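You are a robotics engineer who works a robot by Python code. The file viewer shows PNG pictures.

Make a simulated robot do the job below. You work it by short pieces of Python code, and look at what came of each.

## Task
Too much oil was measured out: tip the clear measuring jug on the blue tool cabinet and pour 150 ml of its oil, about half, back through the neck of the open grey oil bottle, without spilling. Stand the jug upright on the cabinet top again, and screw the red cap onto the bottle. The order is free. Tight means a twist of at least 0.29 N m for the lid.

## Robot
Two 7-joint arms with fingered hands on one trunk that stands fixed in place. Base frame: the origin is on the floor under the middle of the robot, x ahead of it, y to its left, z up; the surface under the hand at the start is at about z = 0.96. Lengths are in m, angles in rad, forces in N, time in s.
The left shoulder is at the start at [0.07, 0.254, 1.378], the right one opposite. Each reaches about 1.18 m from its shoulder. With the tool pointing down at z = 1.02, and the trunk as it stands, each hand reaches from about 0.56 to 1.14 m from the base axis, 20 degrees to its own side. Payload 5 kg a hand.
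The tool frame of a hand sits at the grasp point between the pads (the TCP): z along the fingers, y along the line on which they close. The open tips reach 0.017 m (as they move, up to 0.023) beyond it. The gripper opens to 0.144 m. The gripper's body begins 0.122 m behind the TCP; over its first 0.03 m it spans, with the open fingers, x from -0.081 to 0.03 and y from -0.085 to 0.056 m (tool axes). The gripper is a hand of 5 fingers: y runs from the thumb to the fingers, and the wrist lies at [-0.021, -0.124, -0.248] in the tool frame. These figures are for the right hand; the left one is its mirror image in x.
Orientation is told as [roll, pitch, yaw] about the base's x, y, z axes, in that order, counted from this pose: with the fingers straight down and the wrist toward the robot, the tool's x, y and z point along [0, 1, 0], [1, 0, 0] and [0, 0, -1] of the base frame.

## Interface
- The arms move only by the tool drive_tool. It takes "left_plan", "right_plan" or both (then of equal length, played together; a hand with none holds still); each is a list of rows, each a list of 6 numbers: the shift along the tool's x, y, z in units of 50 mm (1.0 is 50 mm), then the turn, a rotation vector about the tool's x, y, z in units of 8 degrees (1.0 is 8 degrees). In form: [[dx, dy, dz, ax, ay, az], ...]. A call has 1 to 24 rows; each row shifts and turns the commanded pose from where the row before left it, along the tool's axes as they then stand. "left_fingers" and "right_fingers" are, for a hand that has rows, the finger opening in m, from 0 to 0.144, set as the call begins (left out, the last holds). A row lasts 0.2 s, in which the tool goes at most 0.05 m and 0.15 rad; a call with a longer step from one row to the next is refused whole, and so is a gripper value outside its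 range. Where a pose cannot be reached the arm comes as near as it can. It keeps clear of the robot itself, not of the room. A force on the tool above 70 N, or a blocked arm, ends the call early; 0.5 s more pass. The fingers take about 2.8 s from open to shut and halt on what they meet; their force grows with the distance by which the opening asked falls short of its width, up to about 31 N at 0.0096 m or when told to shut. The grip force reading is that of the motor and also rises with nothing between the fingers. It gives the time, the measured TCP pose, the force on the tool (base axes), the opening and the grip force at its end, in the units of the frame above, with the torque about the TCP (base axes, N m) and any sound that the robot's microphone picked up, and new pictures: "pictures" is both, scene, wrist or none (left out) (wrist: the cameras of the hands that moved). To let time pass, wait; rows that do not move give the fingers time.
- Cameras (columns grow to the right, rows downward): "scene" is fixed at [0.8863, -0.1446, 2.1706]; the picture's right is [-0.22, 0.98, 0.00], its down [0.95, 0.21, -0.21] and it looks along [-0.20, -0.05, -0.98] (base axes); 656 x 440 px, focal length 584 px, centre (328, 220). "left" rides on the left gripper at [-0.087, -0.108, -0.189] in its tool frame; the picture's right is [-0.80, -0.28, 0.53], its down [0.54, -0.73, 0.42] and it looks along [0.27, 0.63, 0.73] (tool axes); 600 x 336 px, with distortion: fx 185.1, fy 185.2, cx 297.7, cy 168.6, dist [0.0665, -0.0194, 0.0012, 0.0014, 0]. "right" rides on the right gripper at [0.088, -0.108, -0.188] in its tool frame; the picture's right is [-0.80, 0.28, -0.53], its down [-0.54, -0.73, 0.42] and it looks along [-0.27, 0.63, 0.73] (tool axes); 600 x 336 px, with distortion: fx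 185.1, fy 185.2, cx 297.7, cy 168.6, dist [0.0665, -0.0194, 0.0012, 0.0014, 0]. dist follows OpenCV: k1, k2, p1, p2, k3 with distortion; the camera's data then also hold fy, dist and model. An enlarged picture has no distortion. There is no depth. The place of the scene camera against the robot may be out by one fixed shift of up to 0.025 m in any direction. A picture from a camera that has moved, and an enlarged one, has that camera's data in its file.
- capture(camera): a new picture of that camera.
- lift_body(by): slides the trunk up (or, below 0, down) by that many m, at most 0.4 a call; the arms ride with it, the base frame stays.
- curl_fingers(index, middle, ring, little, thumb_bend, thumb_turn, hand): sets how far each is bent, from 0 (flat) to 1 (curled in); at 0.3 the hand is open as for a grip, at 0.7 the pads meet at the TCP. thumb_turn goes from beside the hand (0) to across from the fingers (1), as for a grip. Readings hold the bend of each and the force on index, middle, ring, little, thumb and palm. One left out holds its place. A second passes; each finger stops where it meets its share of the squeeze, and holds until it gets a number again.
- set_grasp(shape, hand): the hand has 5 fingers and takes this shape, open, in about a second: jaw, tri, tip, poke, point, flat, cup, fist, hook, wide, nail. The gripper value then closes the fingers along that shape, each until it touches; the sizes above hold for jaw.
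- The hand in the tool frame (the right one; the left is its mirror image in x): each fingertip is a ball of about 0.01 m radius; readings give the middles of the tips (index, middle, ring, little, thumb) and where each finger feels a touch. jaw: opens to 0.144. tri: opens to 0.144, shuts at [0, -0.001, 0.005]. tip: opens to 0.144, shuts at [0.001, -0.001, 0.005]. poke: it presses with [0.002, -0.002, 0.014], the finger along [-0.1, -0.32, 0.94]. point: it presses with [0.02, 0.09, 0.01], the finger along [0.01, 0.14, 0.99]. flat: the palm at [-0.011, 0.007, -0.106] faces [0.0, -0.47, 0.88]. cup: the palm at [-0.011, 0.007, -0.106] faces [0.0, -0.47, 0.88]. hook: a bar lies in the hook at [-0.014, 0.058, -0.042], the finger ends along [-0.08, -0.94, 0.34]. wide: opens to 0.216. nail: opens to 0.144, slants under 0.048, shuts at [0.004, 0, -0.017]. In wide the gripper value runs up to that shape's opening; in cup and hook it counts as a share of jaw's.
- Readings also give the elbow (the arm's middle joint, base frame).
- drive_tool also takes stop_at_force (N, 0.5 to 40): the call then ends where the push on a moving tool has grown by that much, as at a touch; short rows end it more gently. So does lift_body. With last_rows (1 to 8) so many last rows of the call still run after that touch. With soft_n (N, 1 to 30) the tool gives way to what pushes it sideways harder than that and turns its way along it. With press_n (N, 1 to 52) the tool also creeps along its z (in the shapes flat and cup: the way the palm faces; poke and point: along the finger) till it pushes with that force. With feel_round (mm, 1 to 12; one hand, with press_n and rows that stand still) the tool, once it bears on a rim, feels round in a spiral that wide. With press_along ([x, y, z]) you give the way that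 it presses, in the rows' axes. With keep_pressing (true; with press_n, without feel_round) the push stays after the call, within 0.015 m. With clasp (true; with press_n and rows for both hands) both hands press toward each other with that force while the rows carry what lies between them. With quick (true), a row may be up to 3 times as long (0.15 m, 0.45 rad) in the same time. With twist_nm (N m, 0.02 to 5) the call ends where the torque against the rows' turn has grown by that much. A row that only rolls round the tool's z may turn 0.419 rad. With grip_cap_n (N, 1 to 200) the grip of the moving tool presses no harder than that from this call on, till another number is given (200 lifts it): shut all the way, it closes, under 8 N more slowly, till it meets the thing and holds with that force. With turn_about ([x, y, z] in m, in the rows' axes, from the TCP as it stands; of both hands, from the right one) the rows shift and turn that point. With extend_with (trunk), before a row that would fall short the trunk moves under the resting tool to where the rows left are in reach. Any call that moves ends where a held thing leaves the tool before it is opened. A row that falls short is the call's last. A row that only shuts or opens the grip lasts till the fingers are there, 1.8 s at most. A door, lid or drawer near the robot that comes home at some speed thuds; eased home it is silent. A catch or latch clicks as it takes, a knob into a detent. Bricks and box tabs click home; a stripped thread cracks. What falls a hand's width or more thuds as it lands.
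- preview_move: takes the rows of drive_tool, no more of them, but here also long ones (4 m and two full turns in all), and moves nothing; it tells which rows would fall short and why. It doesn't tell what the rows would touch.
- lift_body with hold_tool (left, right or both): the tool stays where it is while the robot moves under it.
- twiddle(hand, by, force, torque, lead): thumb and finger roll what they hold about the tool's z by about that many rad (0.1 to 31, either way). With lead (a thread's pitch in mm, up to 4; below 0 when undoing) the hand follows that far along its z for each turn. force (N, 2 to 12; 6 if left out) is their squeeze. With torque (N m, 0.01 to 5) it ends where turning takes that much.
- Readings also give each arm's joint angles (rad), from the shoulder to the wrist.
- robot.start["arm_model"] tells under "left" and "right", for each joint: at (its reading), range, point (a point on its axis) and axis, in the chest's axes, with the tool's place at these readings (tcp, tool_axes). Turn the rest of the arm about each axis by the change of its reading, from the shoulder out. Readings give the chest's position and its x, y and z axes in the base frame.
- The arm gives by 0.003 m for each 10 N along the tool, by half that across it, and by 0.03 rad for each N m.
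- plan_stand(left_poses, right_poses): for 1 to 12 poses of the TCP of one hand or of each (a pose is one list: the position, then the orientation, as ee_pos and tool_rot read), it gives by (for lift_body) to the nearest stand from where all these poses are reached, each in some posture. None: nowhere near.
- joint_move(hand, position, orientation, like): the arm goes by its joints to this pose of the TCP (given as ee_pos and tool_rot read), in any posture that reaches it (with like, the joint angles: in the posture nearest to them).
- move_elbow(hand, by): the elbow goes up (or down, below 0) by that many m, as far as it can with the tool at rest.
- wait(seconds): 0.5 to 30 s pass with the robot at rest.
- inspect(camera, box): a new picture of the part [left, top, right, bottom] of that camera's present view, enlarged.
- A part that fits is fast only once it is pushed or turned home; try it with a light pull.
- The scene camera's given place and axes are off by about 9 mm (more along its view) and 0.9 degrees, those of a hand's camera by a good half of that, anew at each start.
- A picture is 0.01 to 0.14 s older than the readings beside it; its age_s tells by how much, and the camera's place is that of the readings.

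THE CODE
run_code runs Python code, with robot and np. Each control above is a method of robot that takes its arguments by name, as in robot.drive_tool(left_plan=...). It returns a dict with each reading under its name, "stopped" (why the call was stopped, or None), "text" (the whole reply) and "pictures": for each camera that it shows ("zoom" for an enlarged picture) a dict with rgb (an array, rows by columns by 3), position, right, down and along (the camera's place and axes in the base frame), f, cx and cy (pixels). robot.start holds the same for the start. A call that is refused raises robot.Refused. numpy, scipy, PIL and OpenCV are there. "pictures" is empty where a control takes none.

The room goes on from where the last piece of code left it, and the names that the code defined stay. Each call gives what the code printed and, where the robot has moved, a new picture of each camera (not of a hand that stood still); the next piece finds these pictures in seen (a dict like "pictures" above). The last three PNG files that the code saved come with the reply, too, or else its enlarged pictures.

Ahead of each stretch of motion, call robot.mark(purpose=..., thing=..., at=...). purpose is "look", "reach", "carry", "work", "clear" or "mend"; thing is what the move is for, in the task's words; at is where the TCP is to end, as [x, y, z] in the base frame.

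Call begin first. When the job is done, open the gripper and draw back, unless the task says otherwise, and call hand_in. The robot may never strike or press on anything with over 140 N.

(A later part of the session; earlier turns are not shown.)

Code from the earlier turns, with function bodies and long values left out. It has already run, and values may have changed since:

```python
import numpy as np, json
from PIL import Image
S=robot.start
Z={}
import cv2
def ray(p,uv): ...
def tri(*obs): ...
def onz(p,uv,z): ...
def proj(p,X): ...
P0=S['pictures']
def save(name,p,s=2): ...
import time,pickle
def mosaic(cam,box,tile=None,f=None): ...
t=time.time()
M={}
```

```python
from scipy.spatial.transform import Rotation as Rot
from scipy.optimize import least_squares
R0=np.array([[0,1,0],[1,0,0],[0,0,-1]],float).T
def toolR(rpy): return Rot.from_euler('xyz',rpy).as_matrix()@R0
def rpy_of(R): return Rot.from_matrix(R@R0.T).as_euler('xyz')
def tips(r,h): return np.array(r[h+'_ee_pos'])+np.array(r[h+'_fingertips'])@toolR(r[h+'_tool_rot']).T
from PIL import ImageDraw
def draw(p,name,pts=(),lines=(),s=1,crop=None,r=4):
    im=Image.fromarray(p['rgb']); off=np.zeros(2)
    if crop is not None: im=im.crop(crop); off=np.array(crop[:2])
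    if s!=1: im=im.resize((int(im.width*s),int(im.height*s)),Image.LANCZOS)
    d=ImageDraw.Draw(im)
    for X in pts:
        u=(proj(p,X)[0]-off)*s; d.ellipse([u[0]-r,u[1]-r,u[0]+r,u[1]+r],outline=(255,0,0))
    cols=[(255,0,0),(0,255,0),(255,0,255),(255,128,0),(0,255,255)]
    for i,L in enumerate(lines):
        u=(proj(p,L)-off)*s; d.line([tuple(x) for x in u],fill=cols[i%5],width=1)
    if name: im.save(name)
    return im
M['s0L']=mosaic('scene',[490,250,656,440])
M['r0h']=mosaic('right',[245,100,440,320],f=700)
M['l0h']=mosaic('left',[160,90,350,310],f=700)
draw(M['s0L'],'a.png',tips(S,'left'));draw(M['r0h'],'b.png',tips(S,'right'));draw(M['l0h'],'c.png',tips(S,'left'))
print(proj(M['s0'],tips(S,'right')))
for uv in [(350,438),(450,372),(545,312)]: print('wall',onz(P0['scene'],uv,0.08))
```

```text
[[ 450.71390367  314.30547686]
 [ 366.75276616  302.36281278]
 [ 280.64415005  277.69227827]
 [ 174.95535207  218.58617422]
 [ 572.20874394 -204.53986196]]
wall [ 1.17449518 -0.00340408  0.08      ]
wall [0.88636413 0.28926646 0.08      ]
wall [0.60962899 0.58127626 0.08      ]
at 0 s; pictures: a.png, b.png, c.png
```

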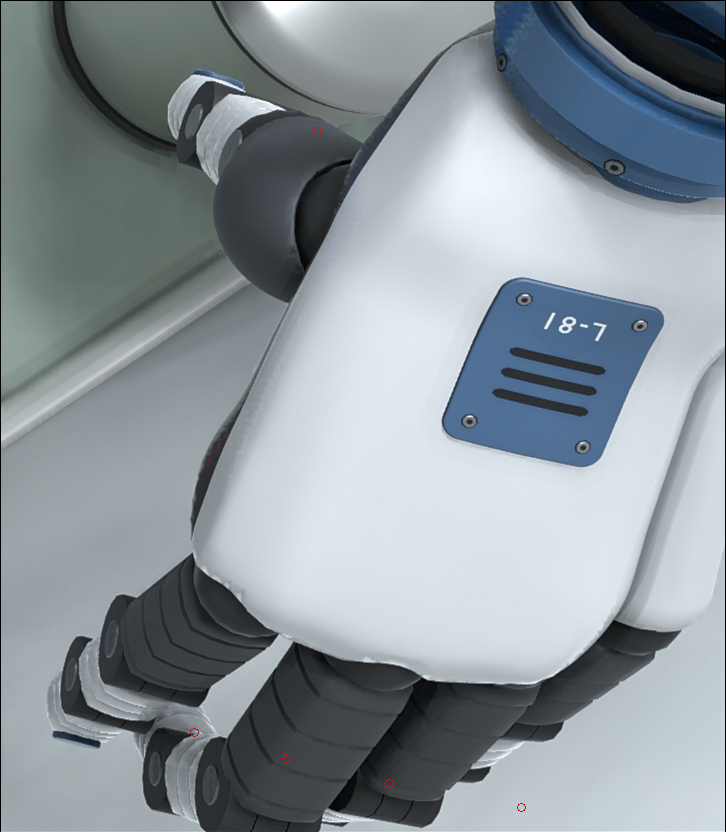

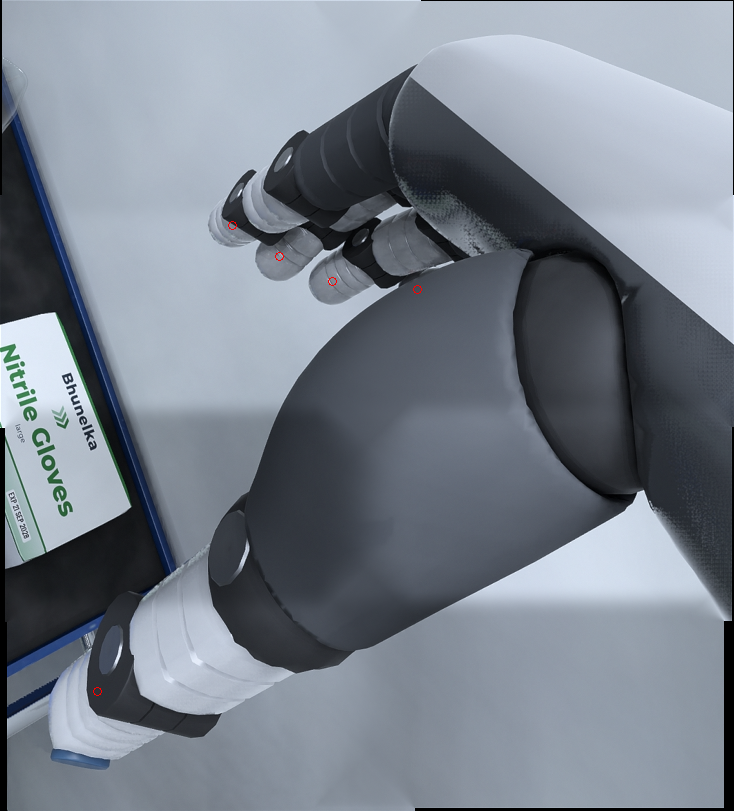

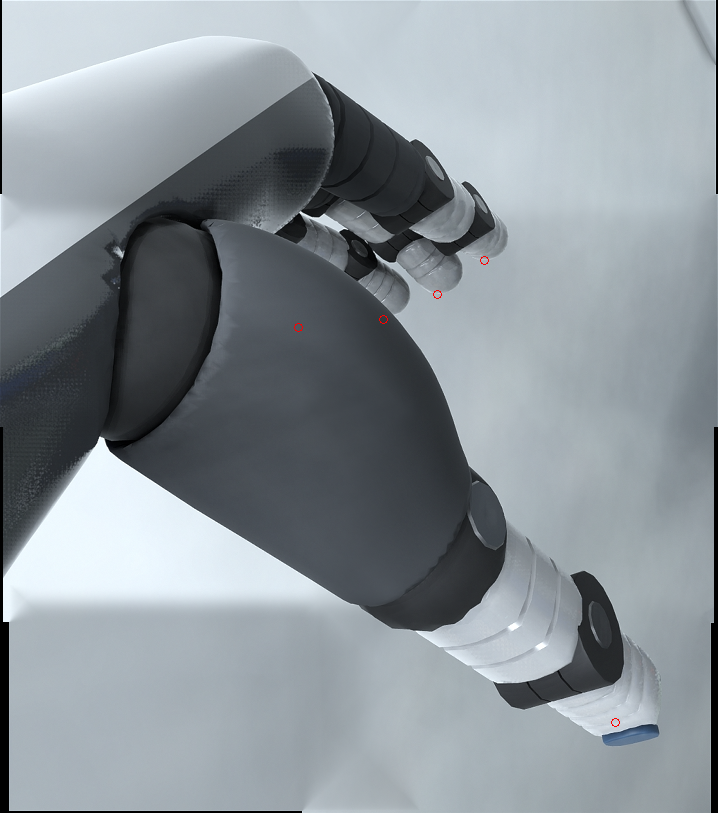

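```python
CAL={c:np.zeros(6) for c in ['scene','left','right']}
for k,v in Z.items(): v['cam']={'s':'scene','l':'left','r':'right'}[k[0]]
def cor(p,cal=None,cam=None):
    c=(cal or CAL)[cam or p['cam']]
    R=np.stack([p['right'],p['down'],p['along']],1)
    U,_,Vt=np.linalg.svd(R);R=U@Vt
    R2=R@Rot.from_rotvec(c[3:]).as_matrix()
    q=dict(p);q.update(position=np.array(p['position'])+R@c[:3],right=R2[:,0],down=R2[:,1],along=R2[:,2]);return q
M.update(Z)
OBS={ # name: {view:uv}
'FL':{'s0':(1613,1247),'r0':(131,82),'l0':(83,773)},
'BL':{'r0':(825,121),'l0':(239,152)},
'clA':{'s0':(854,172),'r0':(374,1193)},'clB':{'s0':(1069,506),'r0':(303,770)},'clC':{'s0':(705,727),'r0':(706,657)},'clD':{'s0':(493,381),'r0':(795,979)},
'wR':{'s0':(993,160),'r0':(183,1234)},'wL':{'s0':(1620,1125),'r0':(55,178),'l0':(153,876)},
'cap':{'s0':(1319,1001),'r0':(291,307),'l0':(458,777)},
'mouth':{'s0':(1016,746),'r0':(496,372),'l_bot':(510,108)},
'g1':{'s0':(395,507),'r0':(901,838)},'g2':{'s0':(646,881),'r0':(789,525)},
'b1':{'s0':(220,626),'r0':(1024,773)},'b2':{'s0':(466,1004),'r0':(916,493),'l0':(1206,163)},
}
tr,tl=tips(S,'right'),tips(S,'left')
KN=[('r0h',tr[0],(232,224),4),('r0h',tr[1],(280,256),3),('r0h',tr[2],(333,281),3),('r0h',tr[4],(88,715),8),
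('l0h',tl[0],(485,237),4),('l0h',tl[1],(439,270),3),('l0h',tl[2],(386,292),3),('l0h',tl[4],(623,692),8),
('s0',tr[0],(355,297),8),('s0',tr[3],(67,197),10),('s0L',tl[4],(205,108),10),('s0L',tl[0],(82,712),10),('s0L',tl[1],(175,738),8)]
SAMEZ=[('FL','BL',0.0007),('clA','clB',0.001),('clA','clC',0.001),('clA','clD',0.001),('wR','wL',0.0007),('g1','g2',0.002)]
SIG={'b1':4,'b2':4,'mouth':3}
KZ=[]
def BA(verbose=True):
    global CAL,PT
    names=list(OBS);cams=['scene','left','right']
    X0=np.concatenate([CAL[c] for c in cams]+[tri(*[(cor(M[v]),uv) for v,uv in OBS[n].items()])[0] for n in names])
    views=set(v for n in names for v in OBS[n])|set(k[0] for k in KN)
    def res(x,lab=False):
        cal={c:x[6*i:6*i+6] for i,c in enumerate(cams)};P={n:x[18+3*i:21+3*i] for i,n in enumerate(names)}
        V={v:cor(M[v],cal) for v in views};r=[];L=[]
        for n in names:
            for v,uv in OBS[n].items(): e=proj(V[v],P[n])[0]-uv;r+=list(e/SIG.get(n,2));L.append((n,v,e.round(1)))
        for v,X,uv,s in KN: e=proj(V[v],X)[0]-uv;r+=list(e/s);L.append(('tip',v,e.round(1)))
        for a,b,s in SAMEZ: r.append((P[a][2]-P[b][2])/s)
        for a,z,s in KZ: r.append((P[a][2]-z)/s)
        r+=list(cal['scene']/np.array([.016,.016,.02,.012,.012,.012]))
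        for c in ['left','right']: r+=list(cal[c]/np.array([.004,.004,.006,.008,.008,.008]))
        return L if lab else np.array(r)
    s=least_squares(res,X0,loss='soft_l1',x_scale=0.01)
    CAL={c:s.x[6*i:6*i+6] for i,c in enumerate(cams)};PT={n:s.x[18+3*i:21+3*i] for i,n in enumerate(names)}
    sd=np.sqrt(np.diag(np.linalg.inv(s.jac.T@s.jac)))
    for i,c in enumerate(cams): print(c,CAL[c].round(4),'sd',sd[6*i:6*i+6].round(4))
    for i,n in enumerate(names): print(n,PT[n].round(4),sd[18+3*i:21+3*i].round(4))
    if verbose: print([(a,b,tuple(map(float,e))) for a,b,e in res(s.x,True) if np.abs(e).max()>2.5])
BA()
```

```text
scene [ 0.0125 -0.0056 -0.0016 -0.0135  0.0196 -0.0046] sd [0.0046 0.0042 0.0025 0.0053 0.0053 0.0032]
left [-0.0005  0.0093  0.0025 -0.0029 -0.0017  0.0041] sd [0.0016 0.0017 0.0022 0.0054 0.0045 0.0042]
right [-0.0014 -0.0017  0.008  -0.0072  0.0084 -0.0009] sd [0.0016 0.0016 0.0023 0.0052 0.005  0.0039]
FL [0.8655 0.0963 0.9745] [0.003  0.0024 0.007 ]
BL [ 1.1775 -0.216   0.9744] [0.0058 0.003  0.007 ]
clA [ 0.4362 -0.371   0.9716] [0.0034 0.0029 0.006 ]
clB [ 0.5789 -0.2277  0.9715] [0.0029 0.0023 0.006 ]
clC [ 0.7234 -0.3718  0.9715] [0.003  0.0028 0.006 ]
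clD [ 0.581  -0.5154  0.9716] [0.0031 0.0037 0.006 ]
wR [ 0.3998 -0.3104  0.9339] [0.0039 0.0029 0.0077]
wL [0.8078 0.0966 0.9339] [0.0031 0.0026 0.0077]
cap [ 0.7868 -0.0604  0.9862] [0.0028 0.002  0.0061]
mouth [ 0.7297 -0.21    1.174 ] [0.002  0.0016 0.0036]
g1 [ 0.6635 -0.5244  1.029 ] [0.0028 0.0033 0.005 ]
g2 [ 0.8043 -0.3684  1.0288] [0.0028 0.0025 0.005 ]
b1 [ 0.7347 -0.5868  1.0273] [0.0033 0.0045 0.0079]
b2 [ 0.8736 -0.4319  1.0319] [0.0033 0.0035 0.0064]
[('b2', 's0', (-2.1, -3.1)), ('tip', 'r0h', (4.5, -3.0)), ('tip', 'l0h', (-1.0, 3.8)), ('tip', 'l0h', (-1.7, -2.8)), ('tip', 's0', (-0.7, -3.3)), ('tip', 's0', (5.9, -1.2)), ('tip', 's0L', (5.1, 10.6))]
at 0 s; pictures: none, as the robot has not moved
```

```python
KZ=[('clA',0.964,0.005)]
BA(False)
def circ(c,r,n=100,a0=0,a1=2*np.pi):
    a=np.linspace(a0,a1,n);return np.stack([c[0]+r*np.cos(a),c[1]+r*np.sin(a),np.full(n,c[2])],1)
def fitcirc(obs,x0):
    def res(x):
        r=[]
        for v,pts,s in obs:
            p=cor(M[v])
            for uv in pts:
                X=onz(p,np.array(uv)/s,x[2]);r.append(np.hypot(*(X[:2]-x[:2]))-x[3])
        return np.array(r)*1000
    s=least_squares(res,x0,loss='soft_l1',f_scale=0.5);print(s.x.round(4),np.abs(res(s.x)).max().round(2));return s.x
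rim=fitcirc([('s_jug',[(600,190),(450,240),(333,390),(862,470),(760,685),(590,753),(780,252)],2),
('l_jug',[(359,255),(400,333),(470,366),(540,375),(620,364),(700,331),(755,280),(776,222),(750,165),(385,200)],2),
('r_jug',[(470,190),(500,120),(600,90),(700,117),(490,265),(540,320),(610,365),(700,389)],2)],[1,-.22,1.1,.06])
oil=fitcirc([('s_jug',[(430,430),(645,217),(850,430),(640,650)],2),('l_jug',[(540,276),(450,295),(640,300),(393,385),(692,378)],2),('r_jug',[(540,286),(640,318),(718,420),(435,370)],2)],[1,-.22,1.,.05])
base=fitcirc([('l_jug',[(410,480),(460,510),(530,523),(600,511),(660,475)],2),('r_jug',[(412,440),(440,510),(500,557),(575,575),(640,560)],2)],[1,-.22,.97,.05])
print('spout',tri((cor(M['s_jug']),(336/2,686/2)),(cor(M['l_jug']),(562/2,86/2)),(cor(M['r_jug']),(853/2,238/2))))
print('hend',tri((cor(M['l_jug']),(527/2,586/2)),(cor(M['r_jug']),(313/2,455/2)),(cor(M['s_jug']),(950/2,190/2))))
L=[circ(c[:3],c[3]) for c in (rim,oil,base)]
draw(cor(M['s_jug']),'a.png',lines=L,s=2);draw(cor(M['l_jug']),'b.png',lines=L,s=2);draw(cor(M['r_jug']),'c.png',lines=L,s=2)
```

```text
scene [ 0.013  -0.0065 -0.0024 -0.0148  0.0187 -0.0047] sd [0.0046 0.0042 0.0024 0.0052 0.0053 0.0032]
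left [-0.0004  0.0092  0.0029 -0.0035 -0.0021  0.0042] sd [0.0016 0.0017 0.0022 0.0054 0.0046 0.0042]
right [-0.0015 -0.0019  0.0085 -0.0085  0.0088 -0.0024] sd [0.0016 0.0016 0.0022 0.0052 0.0051 0.0037]
FL [0.8663 0.097  0.9706] [0.0029 0.0024 0.0059]
BL [ 1.1799 -0.2166  0.9705] [0.0054 0.0029 0.006 ]
clA [ 0.4355 -0.3722  0.9674] [0.0035 0.0027 0.0045]
clB [ 0.5788 -0.2283  0.9674] [0.003  0.0023 0.0046]
clC [ 0.7239 -0.373   0.9674] [0.003  0.0026 0.0045]
clD [ 0.5809 -0.5174  0.9675] [0.0032 0.0032 0.0046]
wR [ 0.3987 -0.3115  0.9294] [0.0039 0.0028 0.0064]
wL [0.8085 0.0973 0.9294] [0.0031 0.0025 0.0063]
cap [ 0.7873 -0.0604  0.9828] [0.0028 0.002  0.0051]
mouth [ 0.73   -0.2104  1.1723] [0.002  0.0016 0.0032]
g1 [ 0.6638 -0.5259  1.0263] [0.0029 0.003  0.0043]
g2 [ 0.805  -0.3694  1.026 ] [0.0028 0.0024 0.0043]
b1 [ 0.7352 -0.5885  1.0248] [0.0033 0.0042 0.0076]
b2 [ 0.8745 -0.4331  1.0291] [0.0033 0.0033 0.0059]
[ 0.9954 -0.2322  1.1069  0.059 ] 3.13
[ 0.9955 -0.2324  1.0055  0.0502] 3.31
[ 0.9949 -0.2328  0.9662  0.0506] 0.64
spout (array([ 1.0517, -0.279 ,  1.1021]), [0.0035, 0.0022, 0.0019])
hend (array([ 0.9242, -0.1742,  0.9907]), [0.0006, 0.0008, 0.0014])
at 0 s; pictures: a.png, b.png, c.png
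```

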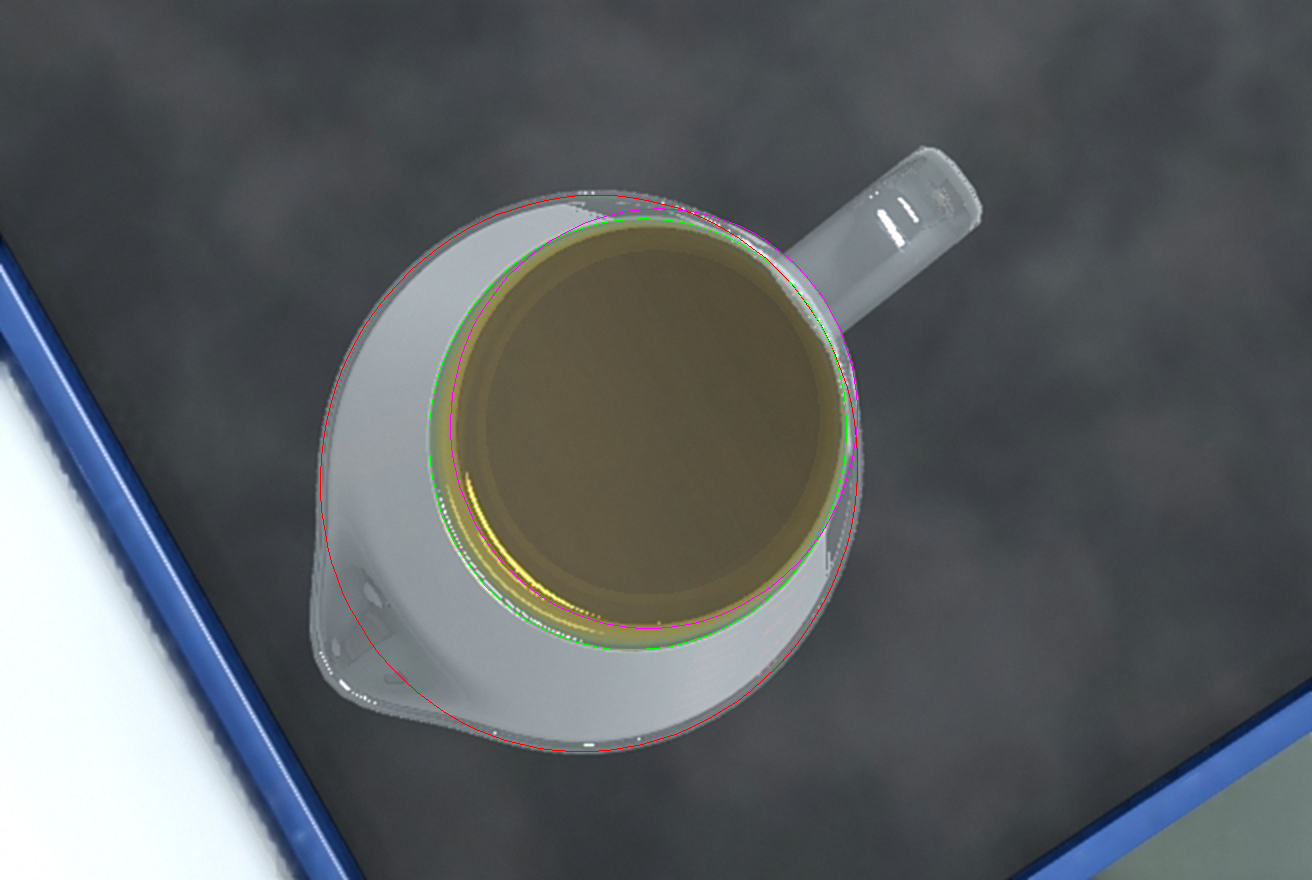

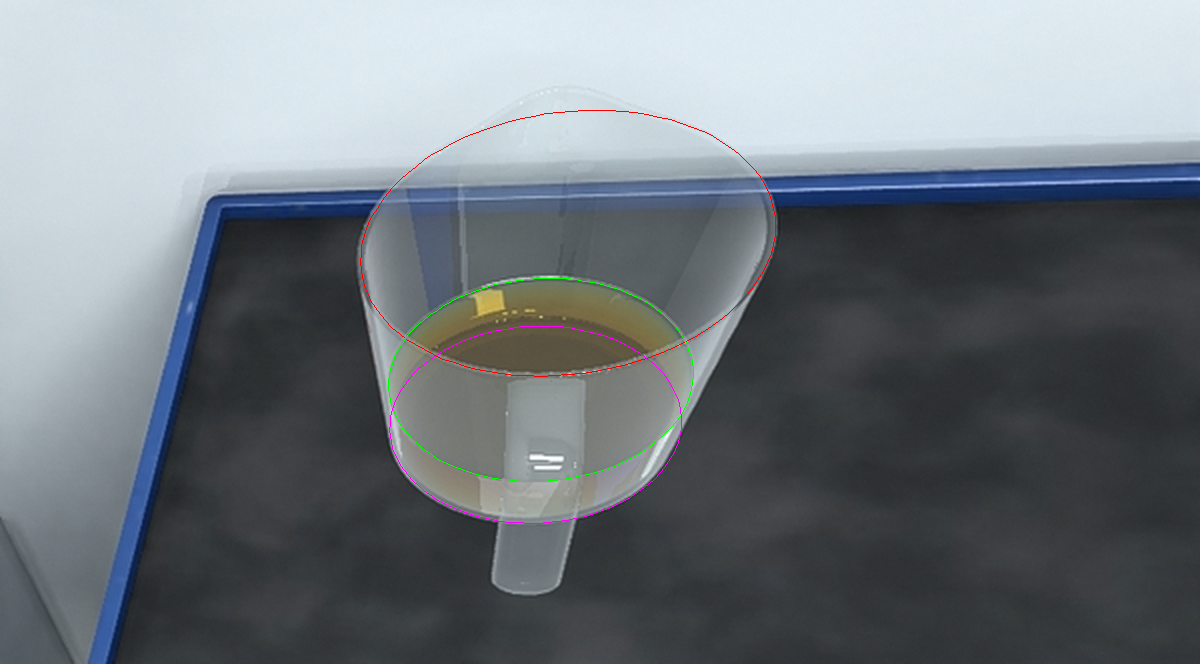

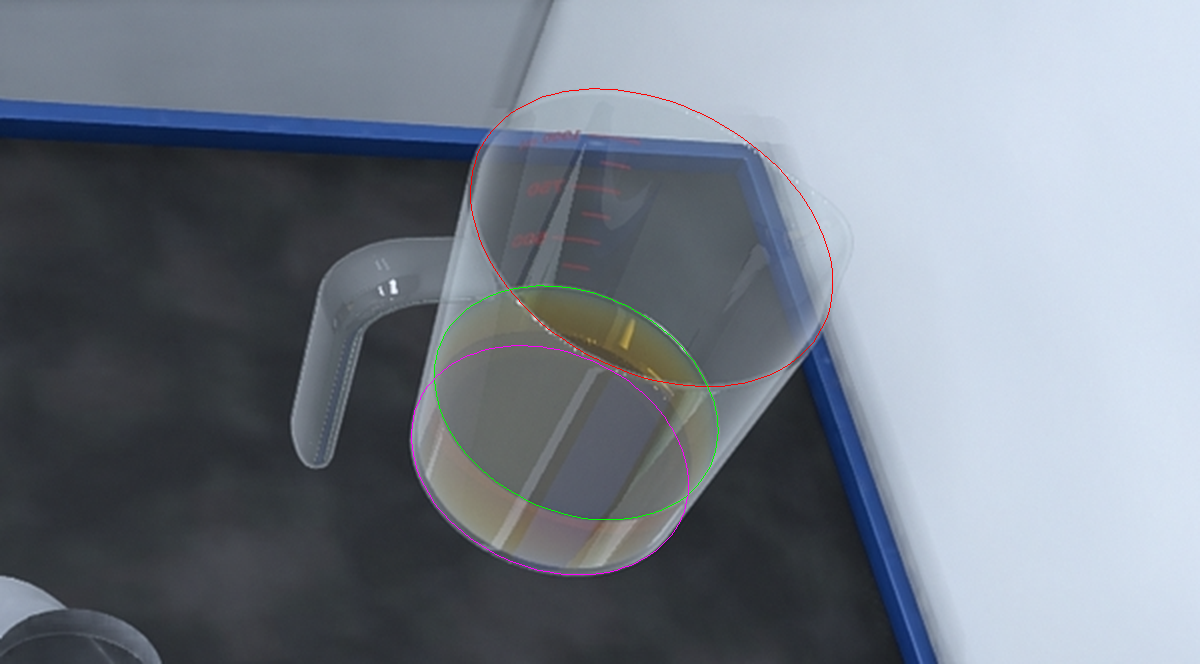

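```python
JC=np.array([0.9954,-0.2323,0.965]);azJ=np.radians(-39.4);dJ=np.array([np.cos(azJ),np.sin(azJ),0]);nJ=np.array([-dJ[1],dJ[0],0])
def onplane(p,uv,X0,n):
    o,d=ray(p,uv);return o+d*((X0-o)@n)/(d@n)
p=cor(M['r_jug'])
for uv,off in [((452,238),.011),((380,240),.011),((330,268),.011),((316,300),.011),((291,425),.011),((330,458),-.011),((362,335),-.011),((390,308),-.011),((440,301),-.011),((853,238),0)]:
    X=onplane(p,np.array(uv)/2,JC+off*nJ,nJ)-JC;print(uv,round(X@dJ,4),round(X[2],4))
for uv in [(783,255),(843,332),(920,147),(982,218),(336,686)]:
    X=onz(cor(M['s_jug']),np.array(uv)/2,1.08 if uv[0]>400 else 1.104)-JC;print('s',uv,round(X@dJ,4),round(X@nJ,4))
from scipy.optimize import brentq
def oncone(p,uv,far=True,C=JC):
    o,d=ray(p,uv);tm=-((o-C)[:2]@d[:2])/(d[:2]@d[:2])
    f=lambda t:np.hypot(*(o+t*d-C)[:2])-(0.0506+0.0089*((o+t*d-C)[2])/0.142)
    return o+d*(brentq(f,tm,tm+0.3) if far else brentq(f,tm-0.3,tm))-C
for uv in [(615,138),(615,165),(597,188),(595,215),(577,240),(576,267)]: print('mark',oncone(p,np.array(uv)/2).round(4))
draw(cor(M['s0']),'a.png',crop=(860,630,1400,1080),s=2);draw(cor(M['r0']),'b.png',crop=(230,260,620,630),s=3);draw(cor(M['l_bot']),'c.png',s=2)
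```

```text
(452, 238) -0.0621 0.1306
(380, 240) -0.0843 0.1316
(330, 268) -0.0969 0.1183
(316, 300) -0.0984 0.1013
(291, 425) -0.0948 0.0267
(330, 458) -0.0914 0.0402
(362, 335) -0.0939 0.1139
(390, 308) -0.088 0.1277
(440, 301) -0.0733 0.1295
(853, 238) 0.0757 0.1334
s (783, 255) -0.0588 -0.011
s (843, 332) -0.0593 0.0109
s (920, 147) -0.0979 -0.011
s (982, 218) -0.0995 0.0103
s (336, 686) 0.0708 0.0027
mark [0.0457 0.0357 0.1185]
mark [0.0471 0.0325 0.1055]
mark [0.0447 0.0345 0.0925]
mark [0.0456 0.0317 0.0786]
mark [0.0432 0.0334 0.064 ]
mark [0.0444 0.0302 0.0492]
at 0 s; pictures: a.png, b.png, c.png
```

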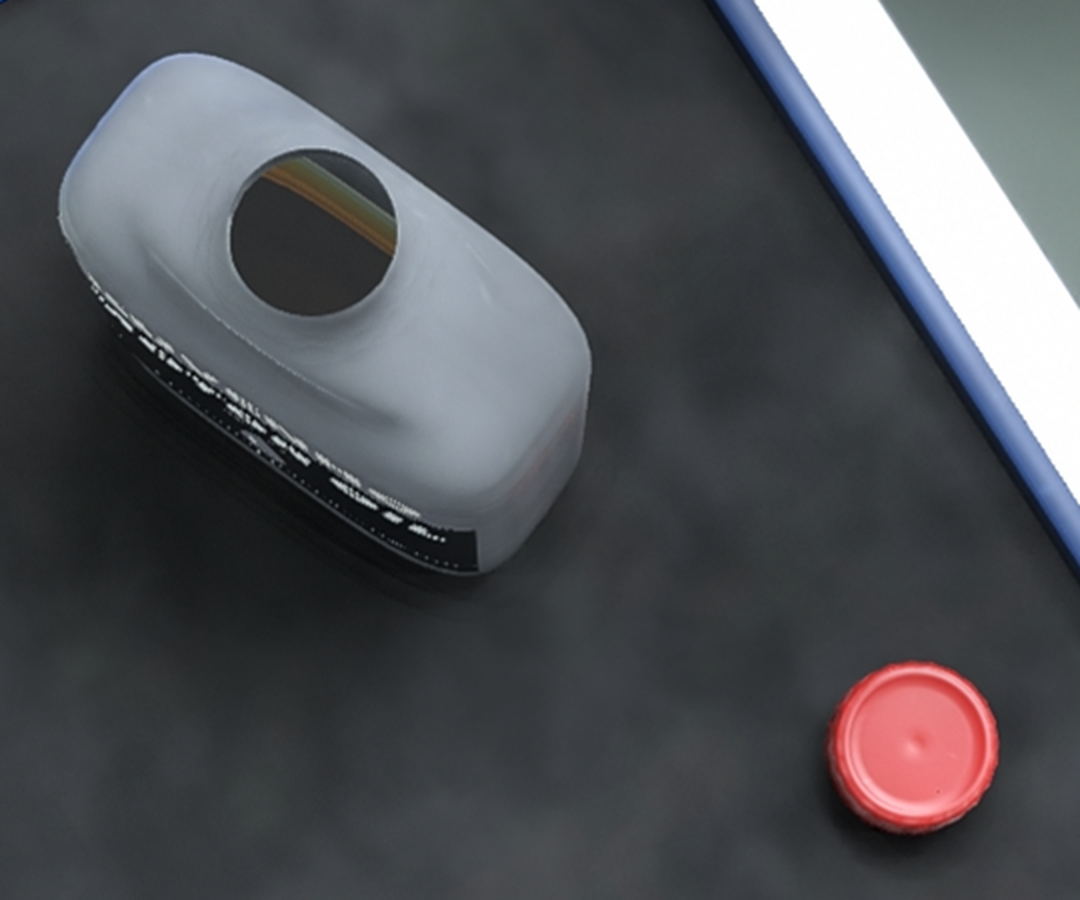

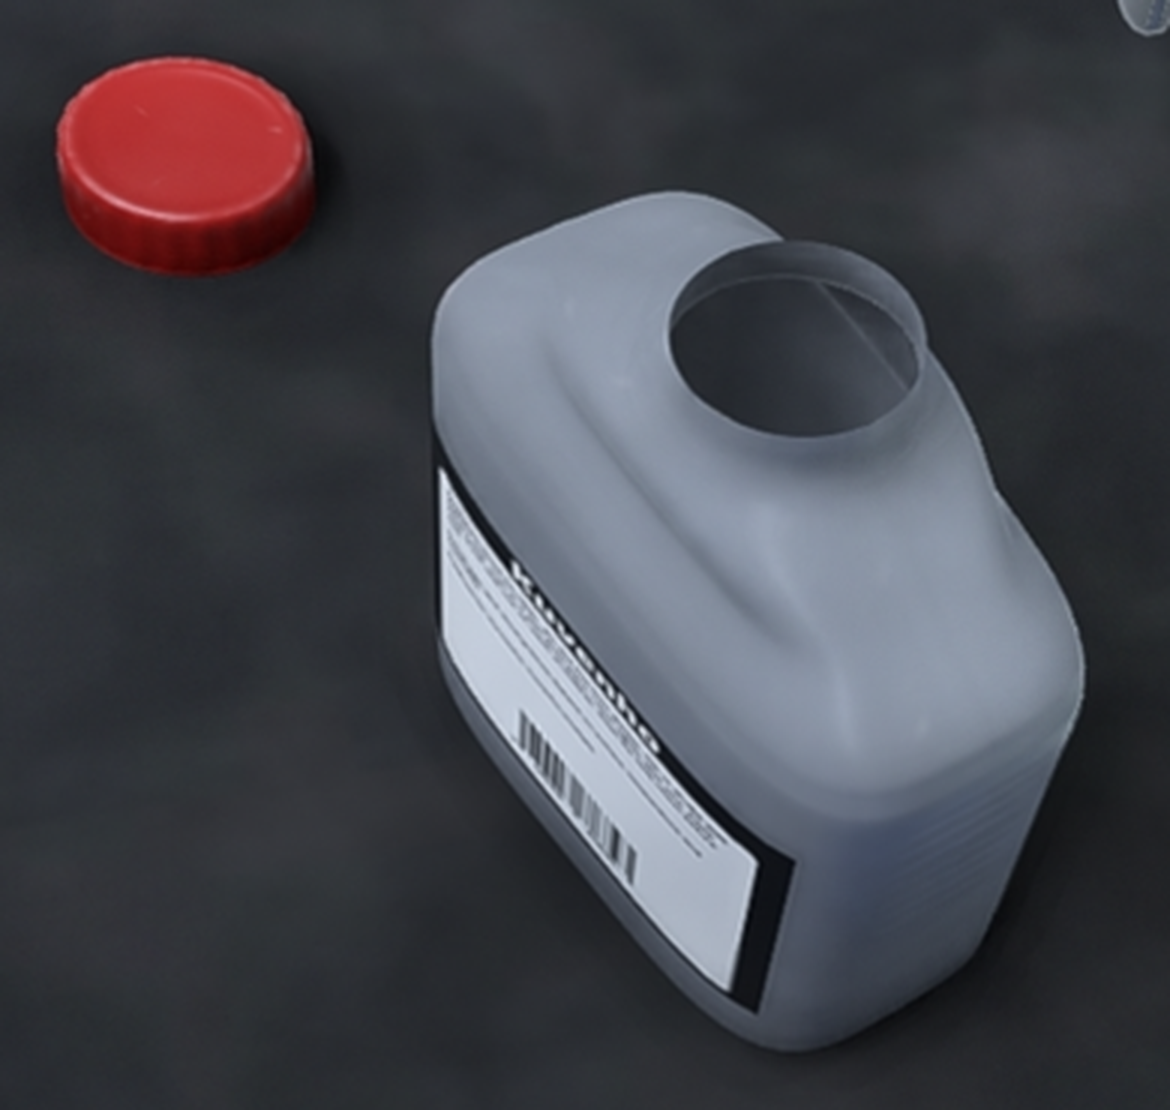

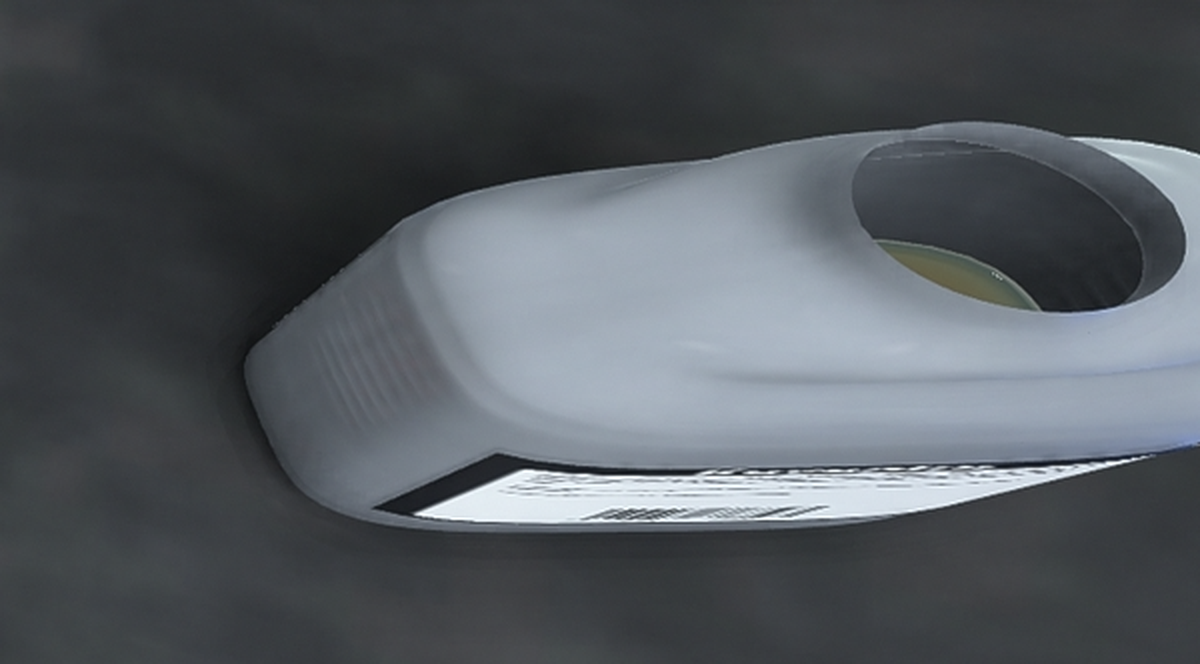

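```python
mouth=fitcirc([('s0',[(860+u/2,630+v/2) for u,v in [(230,232),(313,148),(398,232),(314,317),(255,172),(373,291),(373,172),(255,291)]],1),
 ('r0',[(230+u/3,260+v/3) for u,v in [(668,335),(793,240),(927,345),(805,437),(705,405),(700,273),(885,272),(893,408)]],1),
 ('l_bot',[(852,190),(975,122),(1186,240),(1070,313),(900,262),(1120,160)],2)],[.73,-.21,1.17,.016])
cap=fitcirc([('s0',[(860+u/2,630+v/2) for u,v in [(833,743),(918,661),(999,742),(917,824)]],1),
 ('r0',[(230+u/3,260+v/3) for u,v in [(58,140),(180,57),(310,145),(185,224)]],1)],[.787,-.06,.98,.019])
for uv in [(200,277)]: print('cap bottom near edge',[ (np.hypot(*(onz(cor(M['r0']),(230+uv[0]/3,260+uv[1]/3),z)-cap[:3])[:2]).round(4),z) for z in (.962,.965,.968)])
def sq(c,az,a,b,z,n=80,e=5):
    t=np.linspace(0,2*np.pi,n);x=a*np.sign(np.cos(t))*np.abs(np.cos(t))**(2/e);y=b*np.sign(np.sin(t))*np.abs(np.sin(t))**(2/e)
    return np.stack([c[0]+x*np.cos(az)-y*np.sin(az),c[1]+x*np.sin(az)+y*np.cos(az),np.full(n,z)],1)
azB=np.radians(67)
L=[sq(mouth,azB,.057,.029,z) for z in (.968,1.125)]+[circ(mouth[:3],mouth[3]),circ(cap[:3],cap[3])]
draw(cor(M['s0']),'a.png',lines=L,crop=(860,630,1400,1080),s=2);draw(cor(M['r0']),'b.png',lines=L,crop=(230,260,620,630),s=2)
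M['s0W']=mosaic('scene',[490,0,656,440],f=1400)
Rl=toolR(S['left_tool_rot']);pl=np.array(S['left_ee_pos'])
w=pl+Rl@np.array([.021,-.124,-.248])
draw(cor(M['s0W']),'c.png',pts=[w,pl+Rl@np.array([-.087,-.108,-.189]),pl+Rl@np.array([.011,.007,-.106])],lines=[circ(w,.05),circ(w,.04)])
```

```text
[ 0.7301 -0.2104  1.1714  0.0169] 0.95
[ 0.7874 -0.0609  0.9835  0.019 ] 0.52
cap bottom near edge [(np.float64(0.0194), 0.962), (np.float64(0.021), 0.965), (np.float64(0.0225), 0.968)]
at 0 s; pictures: a.png, b.png, c.png
```

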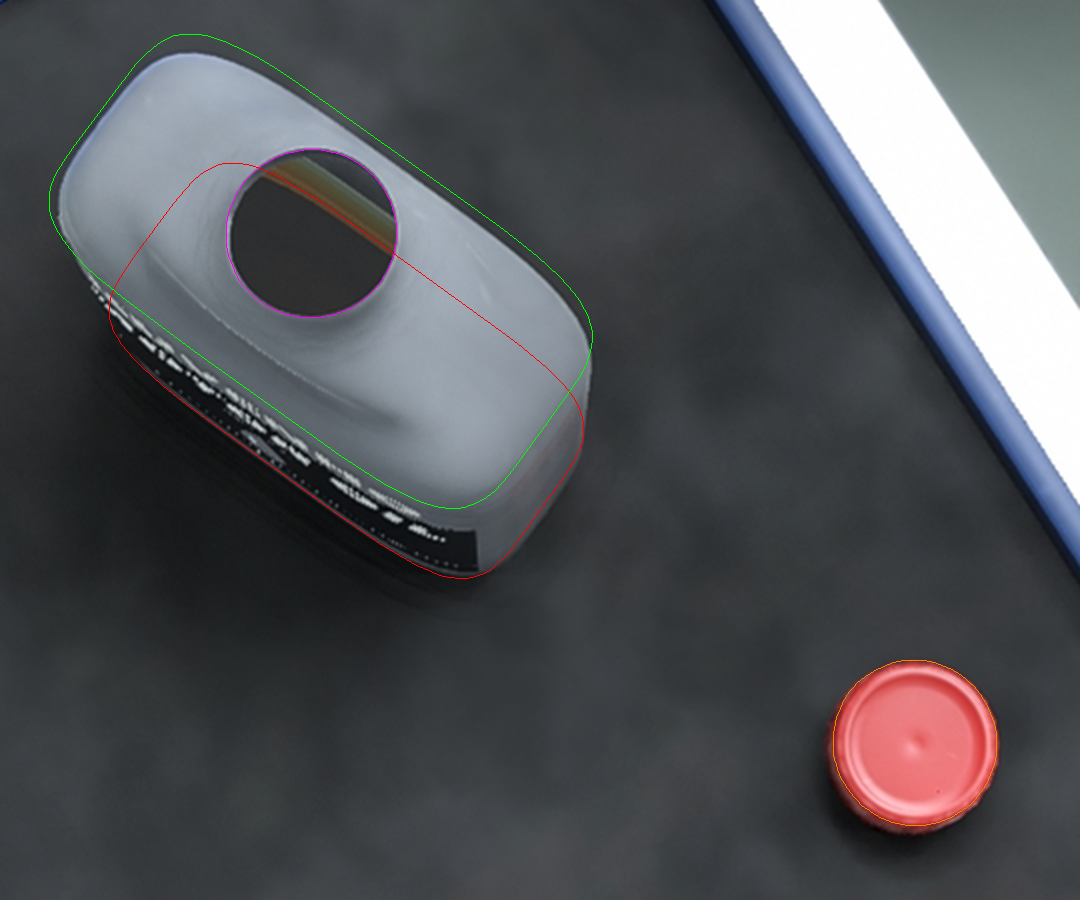

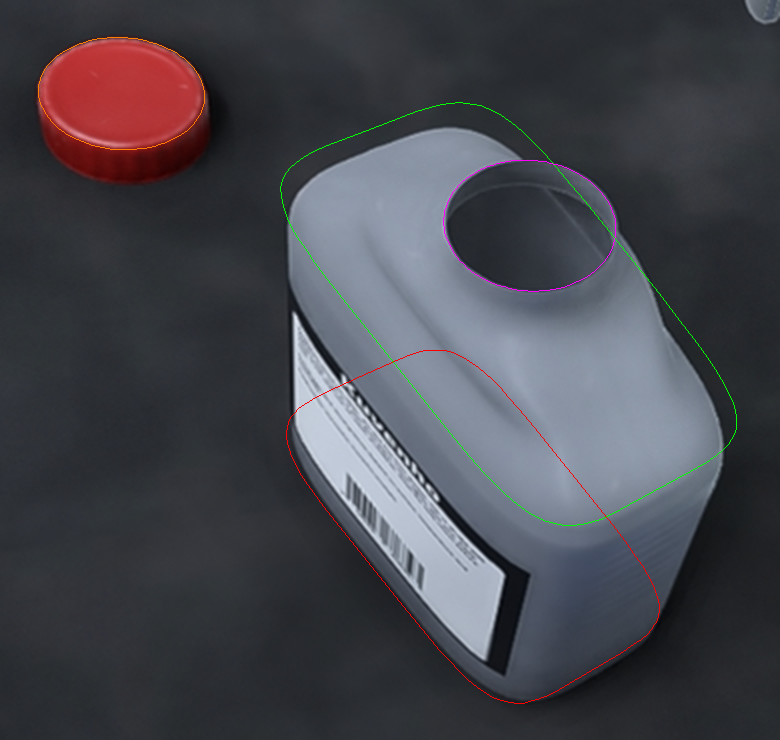

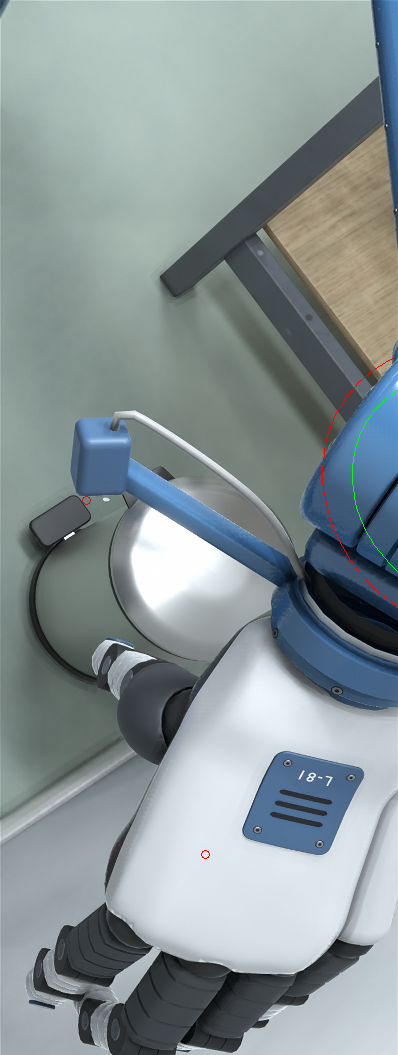

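```python
for n,a,b in [('thIP',(196,120),(600,622)),('thNail',(219,79),(631,735)),('iPIP',(112,638),(434,168)),('iDIP',(72,682),(478,203))]:
    X,e=tri((cor(M['s0L']),a),(cor(M['l0h']),b));print(n,(Rl.T@(X-pl)).round(4),e)
print('bench foot',onz(cor(P0['scene'],cam='scene'),(560,120),0.0),onz(cor(P0['scene'],cam='scene'),(650,40),0.0))
AM=S['arm_model'];CH=np.array(S['chest position']);CA=np.array(S['chest axes']).T
def fk(h,q,ch=CH):
    m=AM[h];R=np.eye(3);t=np.zeros(3);pts=[];ax=[]
    for i in range(7):
        a=np.array(m['axis'][i]);a=a/np.linalg.norm(a);p=np.array(m['point'][i])
        pts.append(R@p+t);ax.append(R@a)
        Ri=Rot.from_rotvec(a*(q[i]-m['at'][i])).as_matrix()
        t=R@(p-Ri@p)+t;R=R@Ri
    T=np.array(m['tool_axes']).T
    return ch+CA@(R@np.array(m['tcp'])+t),CA@R@T,ch+np.array(pts)@CA.T
for h in ['left','right']:
    p,R,pts=fk(h,S[h+'_joint angles']);print(h,p.round(4),S[h+'_ee_pos'],rpy_of(R).round(3),pts[3].round(3),np.linalg.norm(pts[3]-pts[1]).round(3),np.linalg.norm(pts[5]-pts[3]).round(3))
def ik(h,p,R,q0,ch=CH,w=0.002):
    lo,hi=np.array(AM[h]['range']).T;q0=np.clip(q0,lo+1e-3,hi-1e-3)
    def res(q):
        a,B,_=fk(h,q,ch);return np.r_[a-p,0.3*Rot.from_matrix(B@R.T).as_rotvec(),w*(q-q0)]
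    s=least_squares(res,q0,bounds=(lo,hi));return s.x,np.linalg.norm(s.fun[:6])
def side(az,pitch):
    az,pitch=np.radians([az,pitch]);z=np.array([np.cos(az)*np.cos(pitch),np.sin(az)*np.cos(pitch),-np.sin(pitch)]);l=np.array([-np.sin(az),np.cos(az),0]);return z,l
def Rside(h,az,pitch):
    z,l=side(az,pitch);y=l if h=='left' else -l;return np.stack([np.cross(y,z),y,z],1)
def pose(p,R): return [float(x) for x in np.r_[p,rpy_of(R)]]
for h,az,pi,hh in [('right',-39,0,.10),('right',-33,8,.095),('right',-33,15,.09),('right',-30,25,.09),('left',-45,50,.11)]:
    R=Rside(h,az,pi);p=JC+[0,0,hh]
    print(h,az,pi,robot.plan_stand(**{h+'_poses':[pose(p,R)]}))
    for dz in [0,-.1,-.2]:
        q,e=ik(h,p,R,np.array(S[h+'_joint angles']),CH+[0,0,dz]);pts=fk(h,q,CH+[0,0,dz])[2];print('  ',dz,q.round(2),round(e,4),'el',pts[3].round(2),'wr',pts[5].round(3))
```

```text
thIP [-0.0163 -0.0756 -0.0328] [0.0001, 0.0001]
thNail [-0.0015 -0.0935 -0.0032] [0.0, 0.0]
iPIP [-0.0238  0.0591 -0.0529] [0.0003, 0.0003]
iDIP [-0.0202  0.0731 -0.0181] [0.0004, 0.0004]
bench foot [-0.14892345  0.62066537  0.        ] [-0.5760837   0.93223035  0.        ]
left [0.8268 0.117  1.4744] [0.8338, 0.1148, 1.4709] [-0.001 -0.004  0.002] [0.53  0.352 1.386] 0.469 0.433
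right [ 0.6021 -0.4072  1.4857] [0.6087, -0.4096, 1.4809] [ 0.001 -0.005  0.   ] [ 0.103 -0.633  1.65 ] 0.469 0.433
right -39 0 {'stopped': None, 'text': 'by: -0.3', 'by': -0.3, 'pictures': {}}
   0 [ 0.82 -0.26 -0.17  0.76 -1.57 -1.56  3.  ] 0.0492 el [ 0.43 -0.13  1.1 ] wr [0.838 0.003 1.08 ]
   -0.1 [-1.15  2.57  0.99  1.64  0.69 -1.65  3.  ] 0.304 el [ 0.45 -0.48  1.43] wr [ 0.732 -0.181  1.29 ]
   -0.2 [-1.15  2.57  1.08  1.65  0.59 -1.78  3.  ] 0.2598 el [ 0.45 -0.48  1.33] wr [ 0.726 -0.161  1.228]
right -33 8 {'stopped': None, 'text': 'by: -0.2', 'by': -0.2, 'pictures': {}}
   0 [-1.15  2.57  0.88  1.59  0.91 -1.39  3.  ] 0.3131 el [ 0.45 -0.48  1.52] wr [ 0.75  -0.219  1.354]
   -0.1 [-1.15  2.57  0.99  1.61  0.8  -1.55  3.  ] 0.2686 el [ 0.45 -0.48  1.43] wr [ 0.743 -0.189  1.295]
   -0.2 [-1.15  2.57  1.09  1.62  0.7  -1.69  3.  ] 0.2264 el [ 0.45 -0.48  1.33] wr [ 0.735 -0.167  1.237]
right -33 15 {'stopped': None, 'text': 'by: -0.2', 'by': -0.2, 'pictures': {}}
   0 [-1.15  2.57  0.87  1.57  1.   -1.35  3.  ] 0.2949 el [ 0.45 -0.48  1.52] wr [ 0.757 -0.226  1.354]
   -0.1 [-1.15  2.57  0.99  1.58  0.89 -1.52  3.  ] 0.2521 el [ 0.45 -0.48  1.43] wr [ 0.751 -0.196  1.299]
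   -0.2 [-1.15  2.57  1.1   1.59  0.8  -1.66  3.  ] 0.2125 el [ 0.45 -0.48  1.33] wr [ 0.743 -0.172  1.244]
right -30 25 {'stopped': None, 'text': 'by: -0.2', 'by': -0.2, 'pictures': {}}
   0 [-1.15  2.57  0.86  1.56  1.08 -1.3   3.  ] 0.2584 el [ 0.45 -0.49  1.52] wr [ 0.761 -0.232  1.352]
   -0.1 [-1.15  2.57  0.99  1.56  0.99 -1.47  3.  ] 0.2176 el [ 0.45 -0.48  1.43] wr [ 0.757 -0.201  1.301]
   -0.2 [-1.15  2.57  1.11  1.57  0.91 -1.61  3.  ] 0.1818 el [ 0.45 -0.48  1.33] wr [ 0.75  -0.177  1.252]
left -45 50 {'stopped': None, 'text': 'by: -0.1', 'by': -0.1, 'pictures': {}}
   0 [ 1.11 -0.26 -0.9   0.83 -0.04 -1.2   1.94] 0.0 el [0.48 0.11 1.2 ] wr [ 0.783 -0.196  1.251]
   -0.1 [ 1.21 -0.26 -0.85  0.89  0.02 -1.32  1.87] 0.0 el [0.5  0.11 1.14] wr [ 0.783 -0.196  1.251]
   -0.2 [ 1.34 -0.28 -0.81  0.87  0.09 -1.41  1.82] 0.0 el [0.51 0.1  1.1 ] wr [ 0.783 -0.196  1.251]
at 0 s; pictures: scene
```

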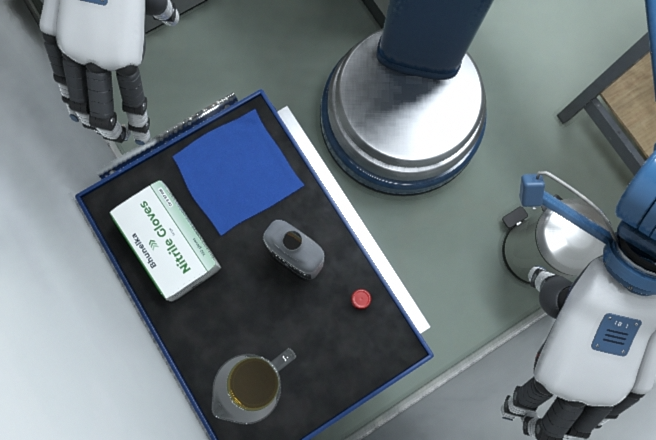

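```python
X,e=tri((cor(M['s0L']),(305,207)),(cor(M['l0h']),(320,420)));print('thenar',(Rl.T@(X-pl)).round(4),e)
ps=cor(P0['scene'],cam='scene')
W=[onz(ps,uv,0.08) for uv in [(350,438),(450,372),(545,312)]];nW=np.array([1,1,0])/2**.5;print([round(w@nW,3) for w in W], 'left tips',(tl@nW).round(3))
print('back wall', [round(onz(cor(M['l0']),uv,0.97)@np.array([1,-1,0])/2**.5,3) for uv in [(400,127),(800,110),(1100,100)]])
MO=np.array([0.7301,-0.2104,1.1714])
qs=np.array([1.2,-0.1,0.5,0.6,1.2,1.4,0])
for az,pi,hh in [(-39,0,.10),(-35,5,.095),(-35,10,.095)]:
    R=Rside('right',az,pi);p=JC+[0,0,hh]
    for dz in [-.15,-.2,-.25]:
      for q3 in [-0.3,0.6,1.3]:
        q0=qs.copy();q0[2]=q3
        q,e=ik('right',p,R,q0,CH+[0,0,dz]);pts=fk('right',q,CH+[0,0,dz])[2];print(az,pi,dz,q.round(2),round(e,4),'el',pts[3].round(2),'wr',pts[5].round(3))
```

```text
thenar [-0.014  -0.0478 -0.1078] [0.0001, 0.0001]
[np.float64(0.88), np.float64(0.883), np.float64(0.894)] left tips [0.721 0.74  0.757 0.771 0.612]
back wall [np.float64(1.004), np.float64(1.005), np.float64(1.004)]
-39 0 -0.15 [ 1.01 -0.32 -0.05  0.66  1.44  1.61 -0.13] 0.0 el [ 0.47 -0.1   1.02] wr [0.881 0.021 1.044]
-39 0 -0.15 [ 1.02 -0.4   0.21  0.66  1.19  1.52 -0.11] 0.0 el [ 0.46 -0.08  1.03] wr [0.881 0.021 1.044]
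-39 0 -0.15 [ 1.02 -0.4   0.21  0.66  1.19  1.52 -0.11] 0.0 el [ 0.46 -0.08  1.03] wr [0.881 0.021 1.044]
-39 0 -0.2 [ 1.03 -0.32 -0.05  0.74  1.44  1.61 -0.23] 0.0 el [ 0.47 -0.1   0.98] wr [0.881 0.021 1.044]
-39 0 -0.2 [ 1.04 -0.4   0.16  0.74  1.23  1.52 -0.21] 0.0 el [ 0.46 -0.08  0.99] wr [0.881 0.021 1.044]
-39 0 -0.2 [ 1.04 -0.4   0.16  0.74  1.23  1.52 -0.21] 0.0 el [ 0.46 -0.07  0.99] wr [0.881 0.021 1.044]
-39 0 -0.25 [ 1.07 -0.33 -0.05  0.78  1.44  1.6  -0.31] 0.0 el [ 0.48 -0.1   0.95] wr [0.881 0.021 1.044]
-39 0 -0.25 [ 1.07 -0.4   0.13  0.78  1.26  1.53 -0.29] 0.0 el [ 0.47 -0.07  0.95] wr [0.881 0.021 1.044]
-39 0 -0.25 [ 1.46 -0.34  0.82  0.03  0.72  1.71  0.09] 0.031 el [ 0.52 -0.12  1.1 ] wr [0.92  0.035 1.039]
-35 5 -0.15 [ 0.94 -0.33 -0.04  0.83  1.49  1.53 -0.29] 0.0 el [ 0.45 -0.1   0.99] wr [0.863 0.012 1.06 ]
-35 5 -0.15 [ 0.95 -0.4   0.14  0.83  1.32  1.45 -0.28] 0.0 el [ 0.44 -0.07  1.  ] wr [0.863 0.012 1.06 ]
-35 5 -0.15 [ 0.95 -0.4   0.14  0.83  1.32  1.45 -0.28] 0.0 el [ 0.44 -0.07  1.  ] wr [0.863 0.012 1.06 ]
-35 5 -0.2 [ 0.97 -0.33 -0.04  0.89  1.5   1.53 -0.37] 0.0 el [ 0.46 -0.1   0.96] wr [0.863 0.012 1.06 ]
-35 5 -0.2 [ 0.98 -0.4   0.11  0.89  1.35  1.46 -0.36] 0.0 el [ 0.45 -0.07  0.96] wr [0.863 0.012 1.06 ]
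-35 5 -0.2 [ 0.98 -0.4   0.11  0.89  1.35  1.46 -0.36] 0.0 el [ 0.45 -0.07  0.96] wr [0.863 0.012 1.06 ]
-35 5 -0.25 [ 1.02 -0.34 -0.03  0.92  1.5   1.54 -0.45] 0.0 el [ 0.46 -0.09  0.93] wr [0.863 0.012 1.06 ]
-35 5 -0.25 [ 1.02 -0.4   0.09  0.92  1.37  1.48 -0.44] 0.0 el [ 0.46 -0.07  0.93] wr [0.863 0.012 1.06 ]
-35 5 -0.25 [ 1.02 -0.4   0.09  0.92  1.37  1.48 -0.44] 0.0 el [ 0.46 -0.07  0.93] wr [0.863 0.012 1.06 ]
-35 10 -0.15 [ 0.96 -0.34 -0.01  0.86  1.53  1.54 -0.38] 0.0 el [ 0.45 -0.09  1.  ] wr [0.864 0.012 1.082]
-35 10 -0.15 [ 0.96 -0.4   0.13  0.86  1.4   1.48 -0.37] 0.0 el [ 0.45 -0.07  1.01] wr [0.864 0.012 1.082]
-35 10 -0.15 [ 1.38 -0.33  0.87  0.03  0.78  1.64  0.06] 0.0391 el [ 0.52 -0.12  1.16] wr [0.912 0.032 1.073]
-35 10 -0.2 [ 0.99 -0.35 -0.01  0.9   1.53  1.55 -0.46] 0.0 el [ 0.46 -0.09  0.97] wr [0.864 0.012 1.082]
-35 10 -0.2 [ 1.   -0.4   0.1   0.9   1.42  1.5  -0.46] 0.0 el [ 0.45 -0.07  0.97] wr [0.864 0.012 1.082]
-35 10 -0.2 [ 1.44 -0.34  0.88  0.03  0.79  1.66  0.  ] 0.0443 el [ 0.52 -0.12  1.14] wr [0.919 0.034 1.076]
-35 10 -0.25 [ 1.04 -0.36 -0.    0.93  1.54  1.56 -0.53] 0.0 el [ 0.47 -0.09  0.94] wr [0.864 0.012 1.082]
-35 10 -0.25 [ 1.05 -0.4   0.09  0.93  1.44  1.51 -0.53] 0.0 el [ 0.46 -0.07  0.94] wr [0.864 0.012 1.082]
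-35 10 -0.25 [ 1.05 -0.4   0.09  0.93  1.44  1.51 -0.53] 0.0 el [ 0.46 -0.07  0.94] wr [0.864 0.012 1.082]
at 0 s; pictures: none, as the robot has not moved
```

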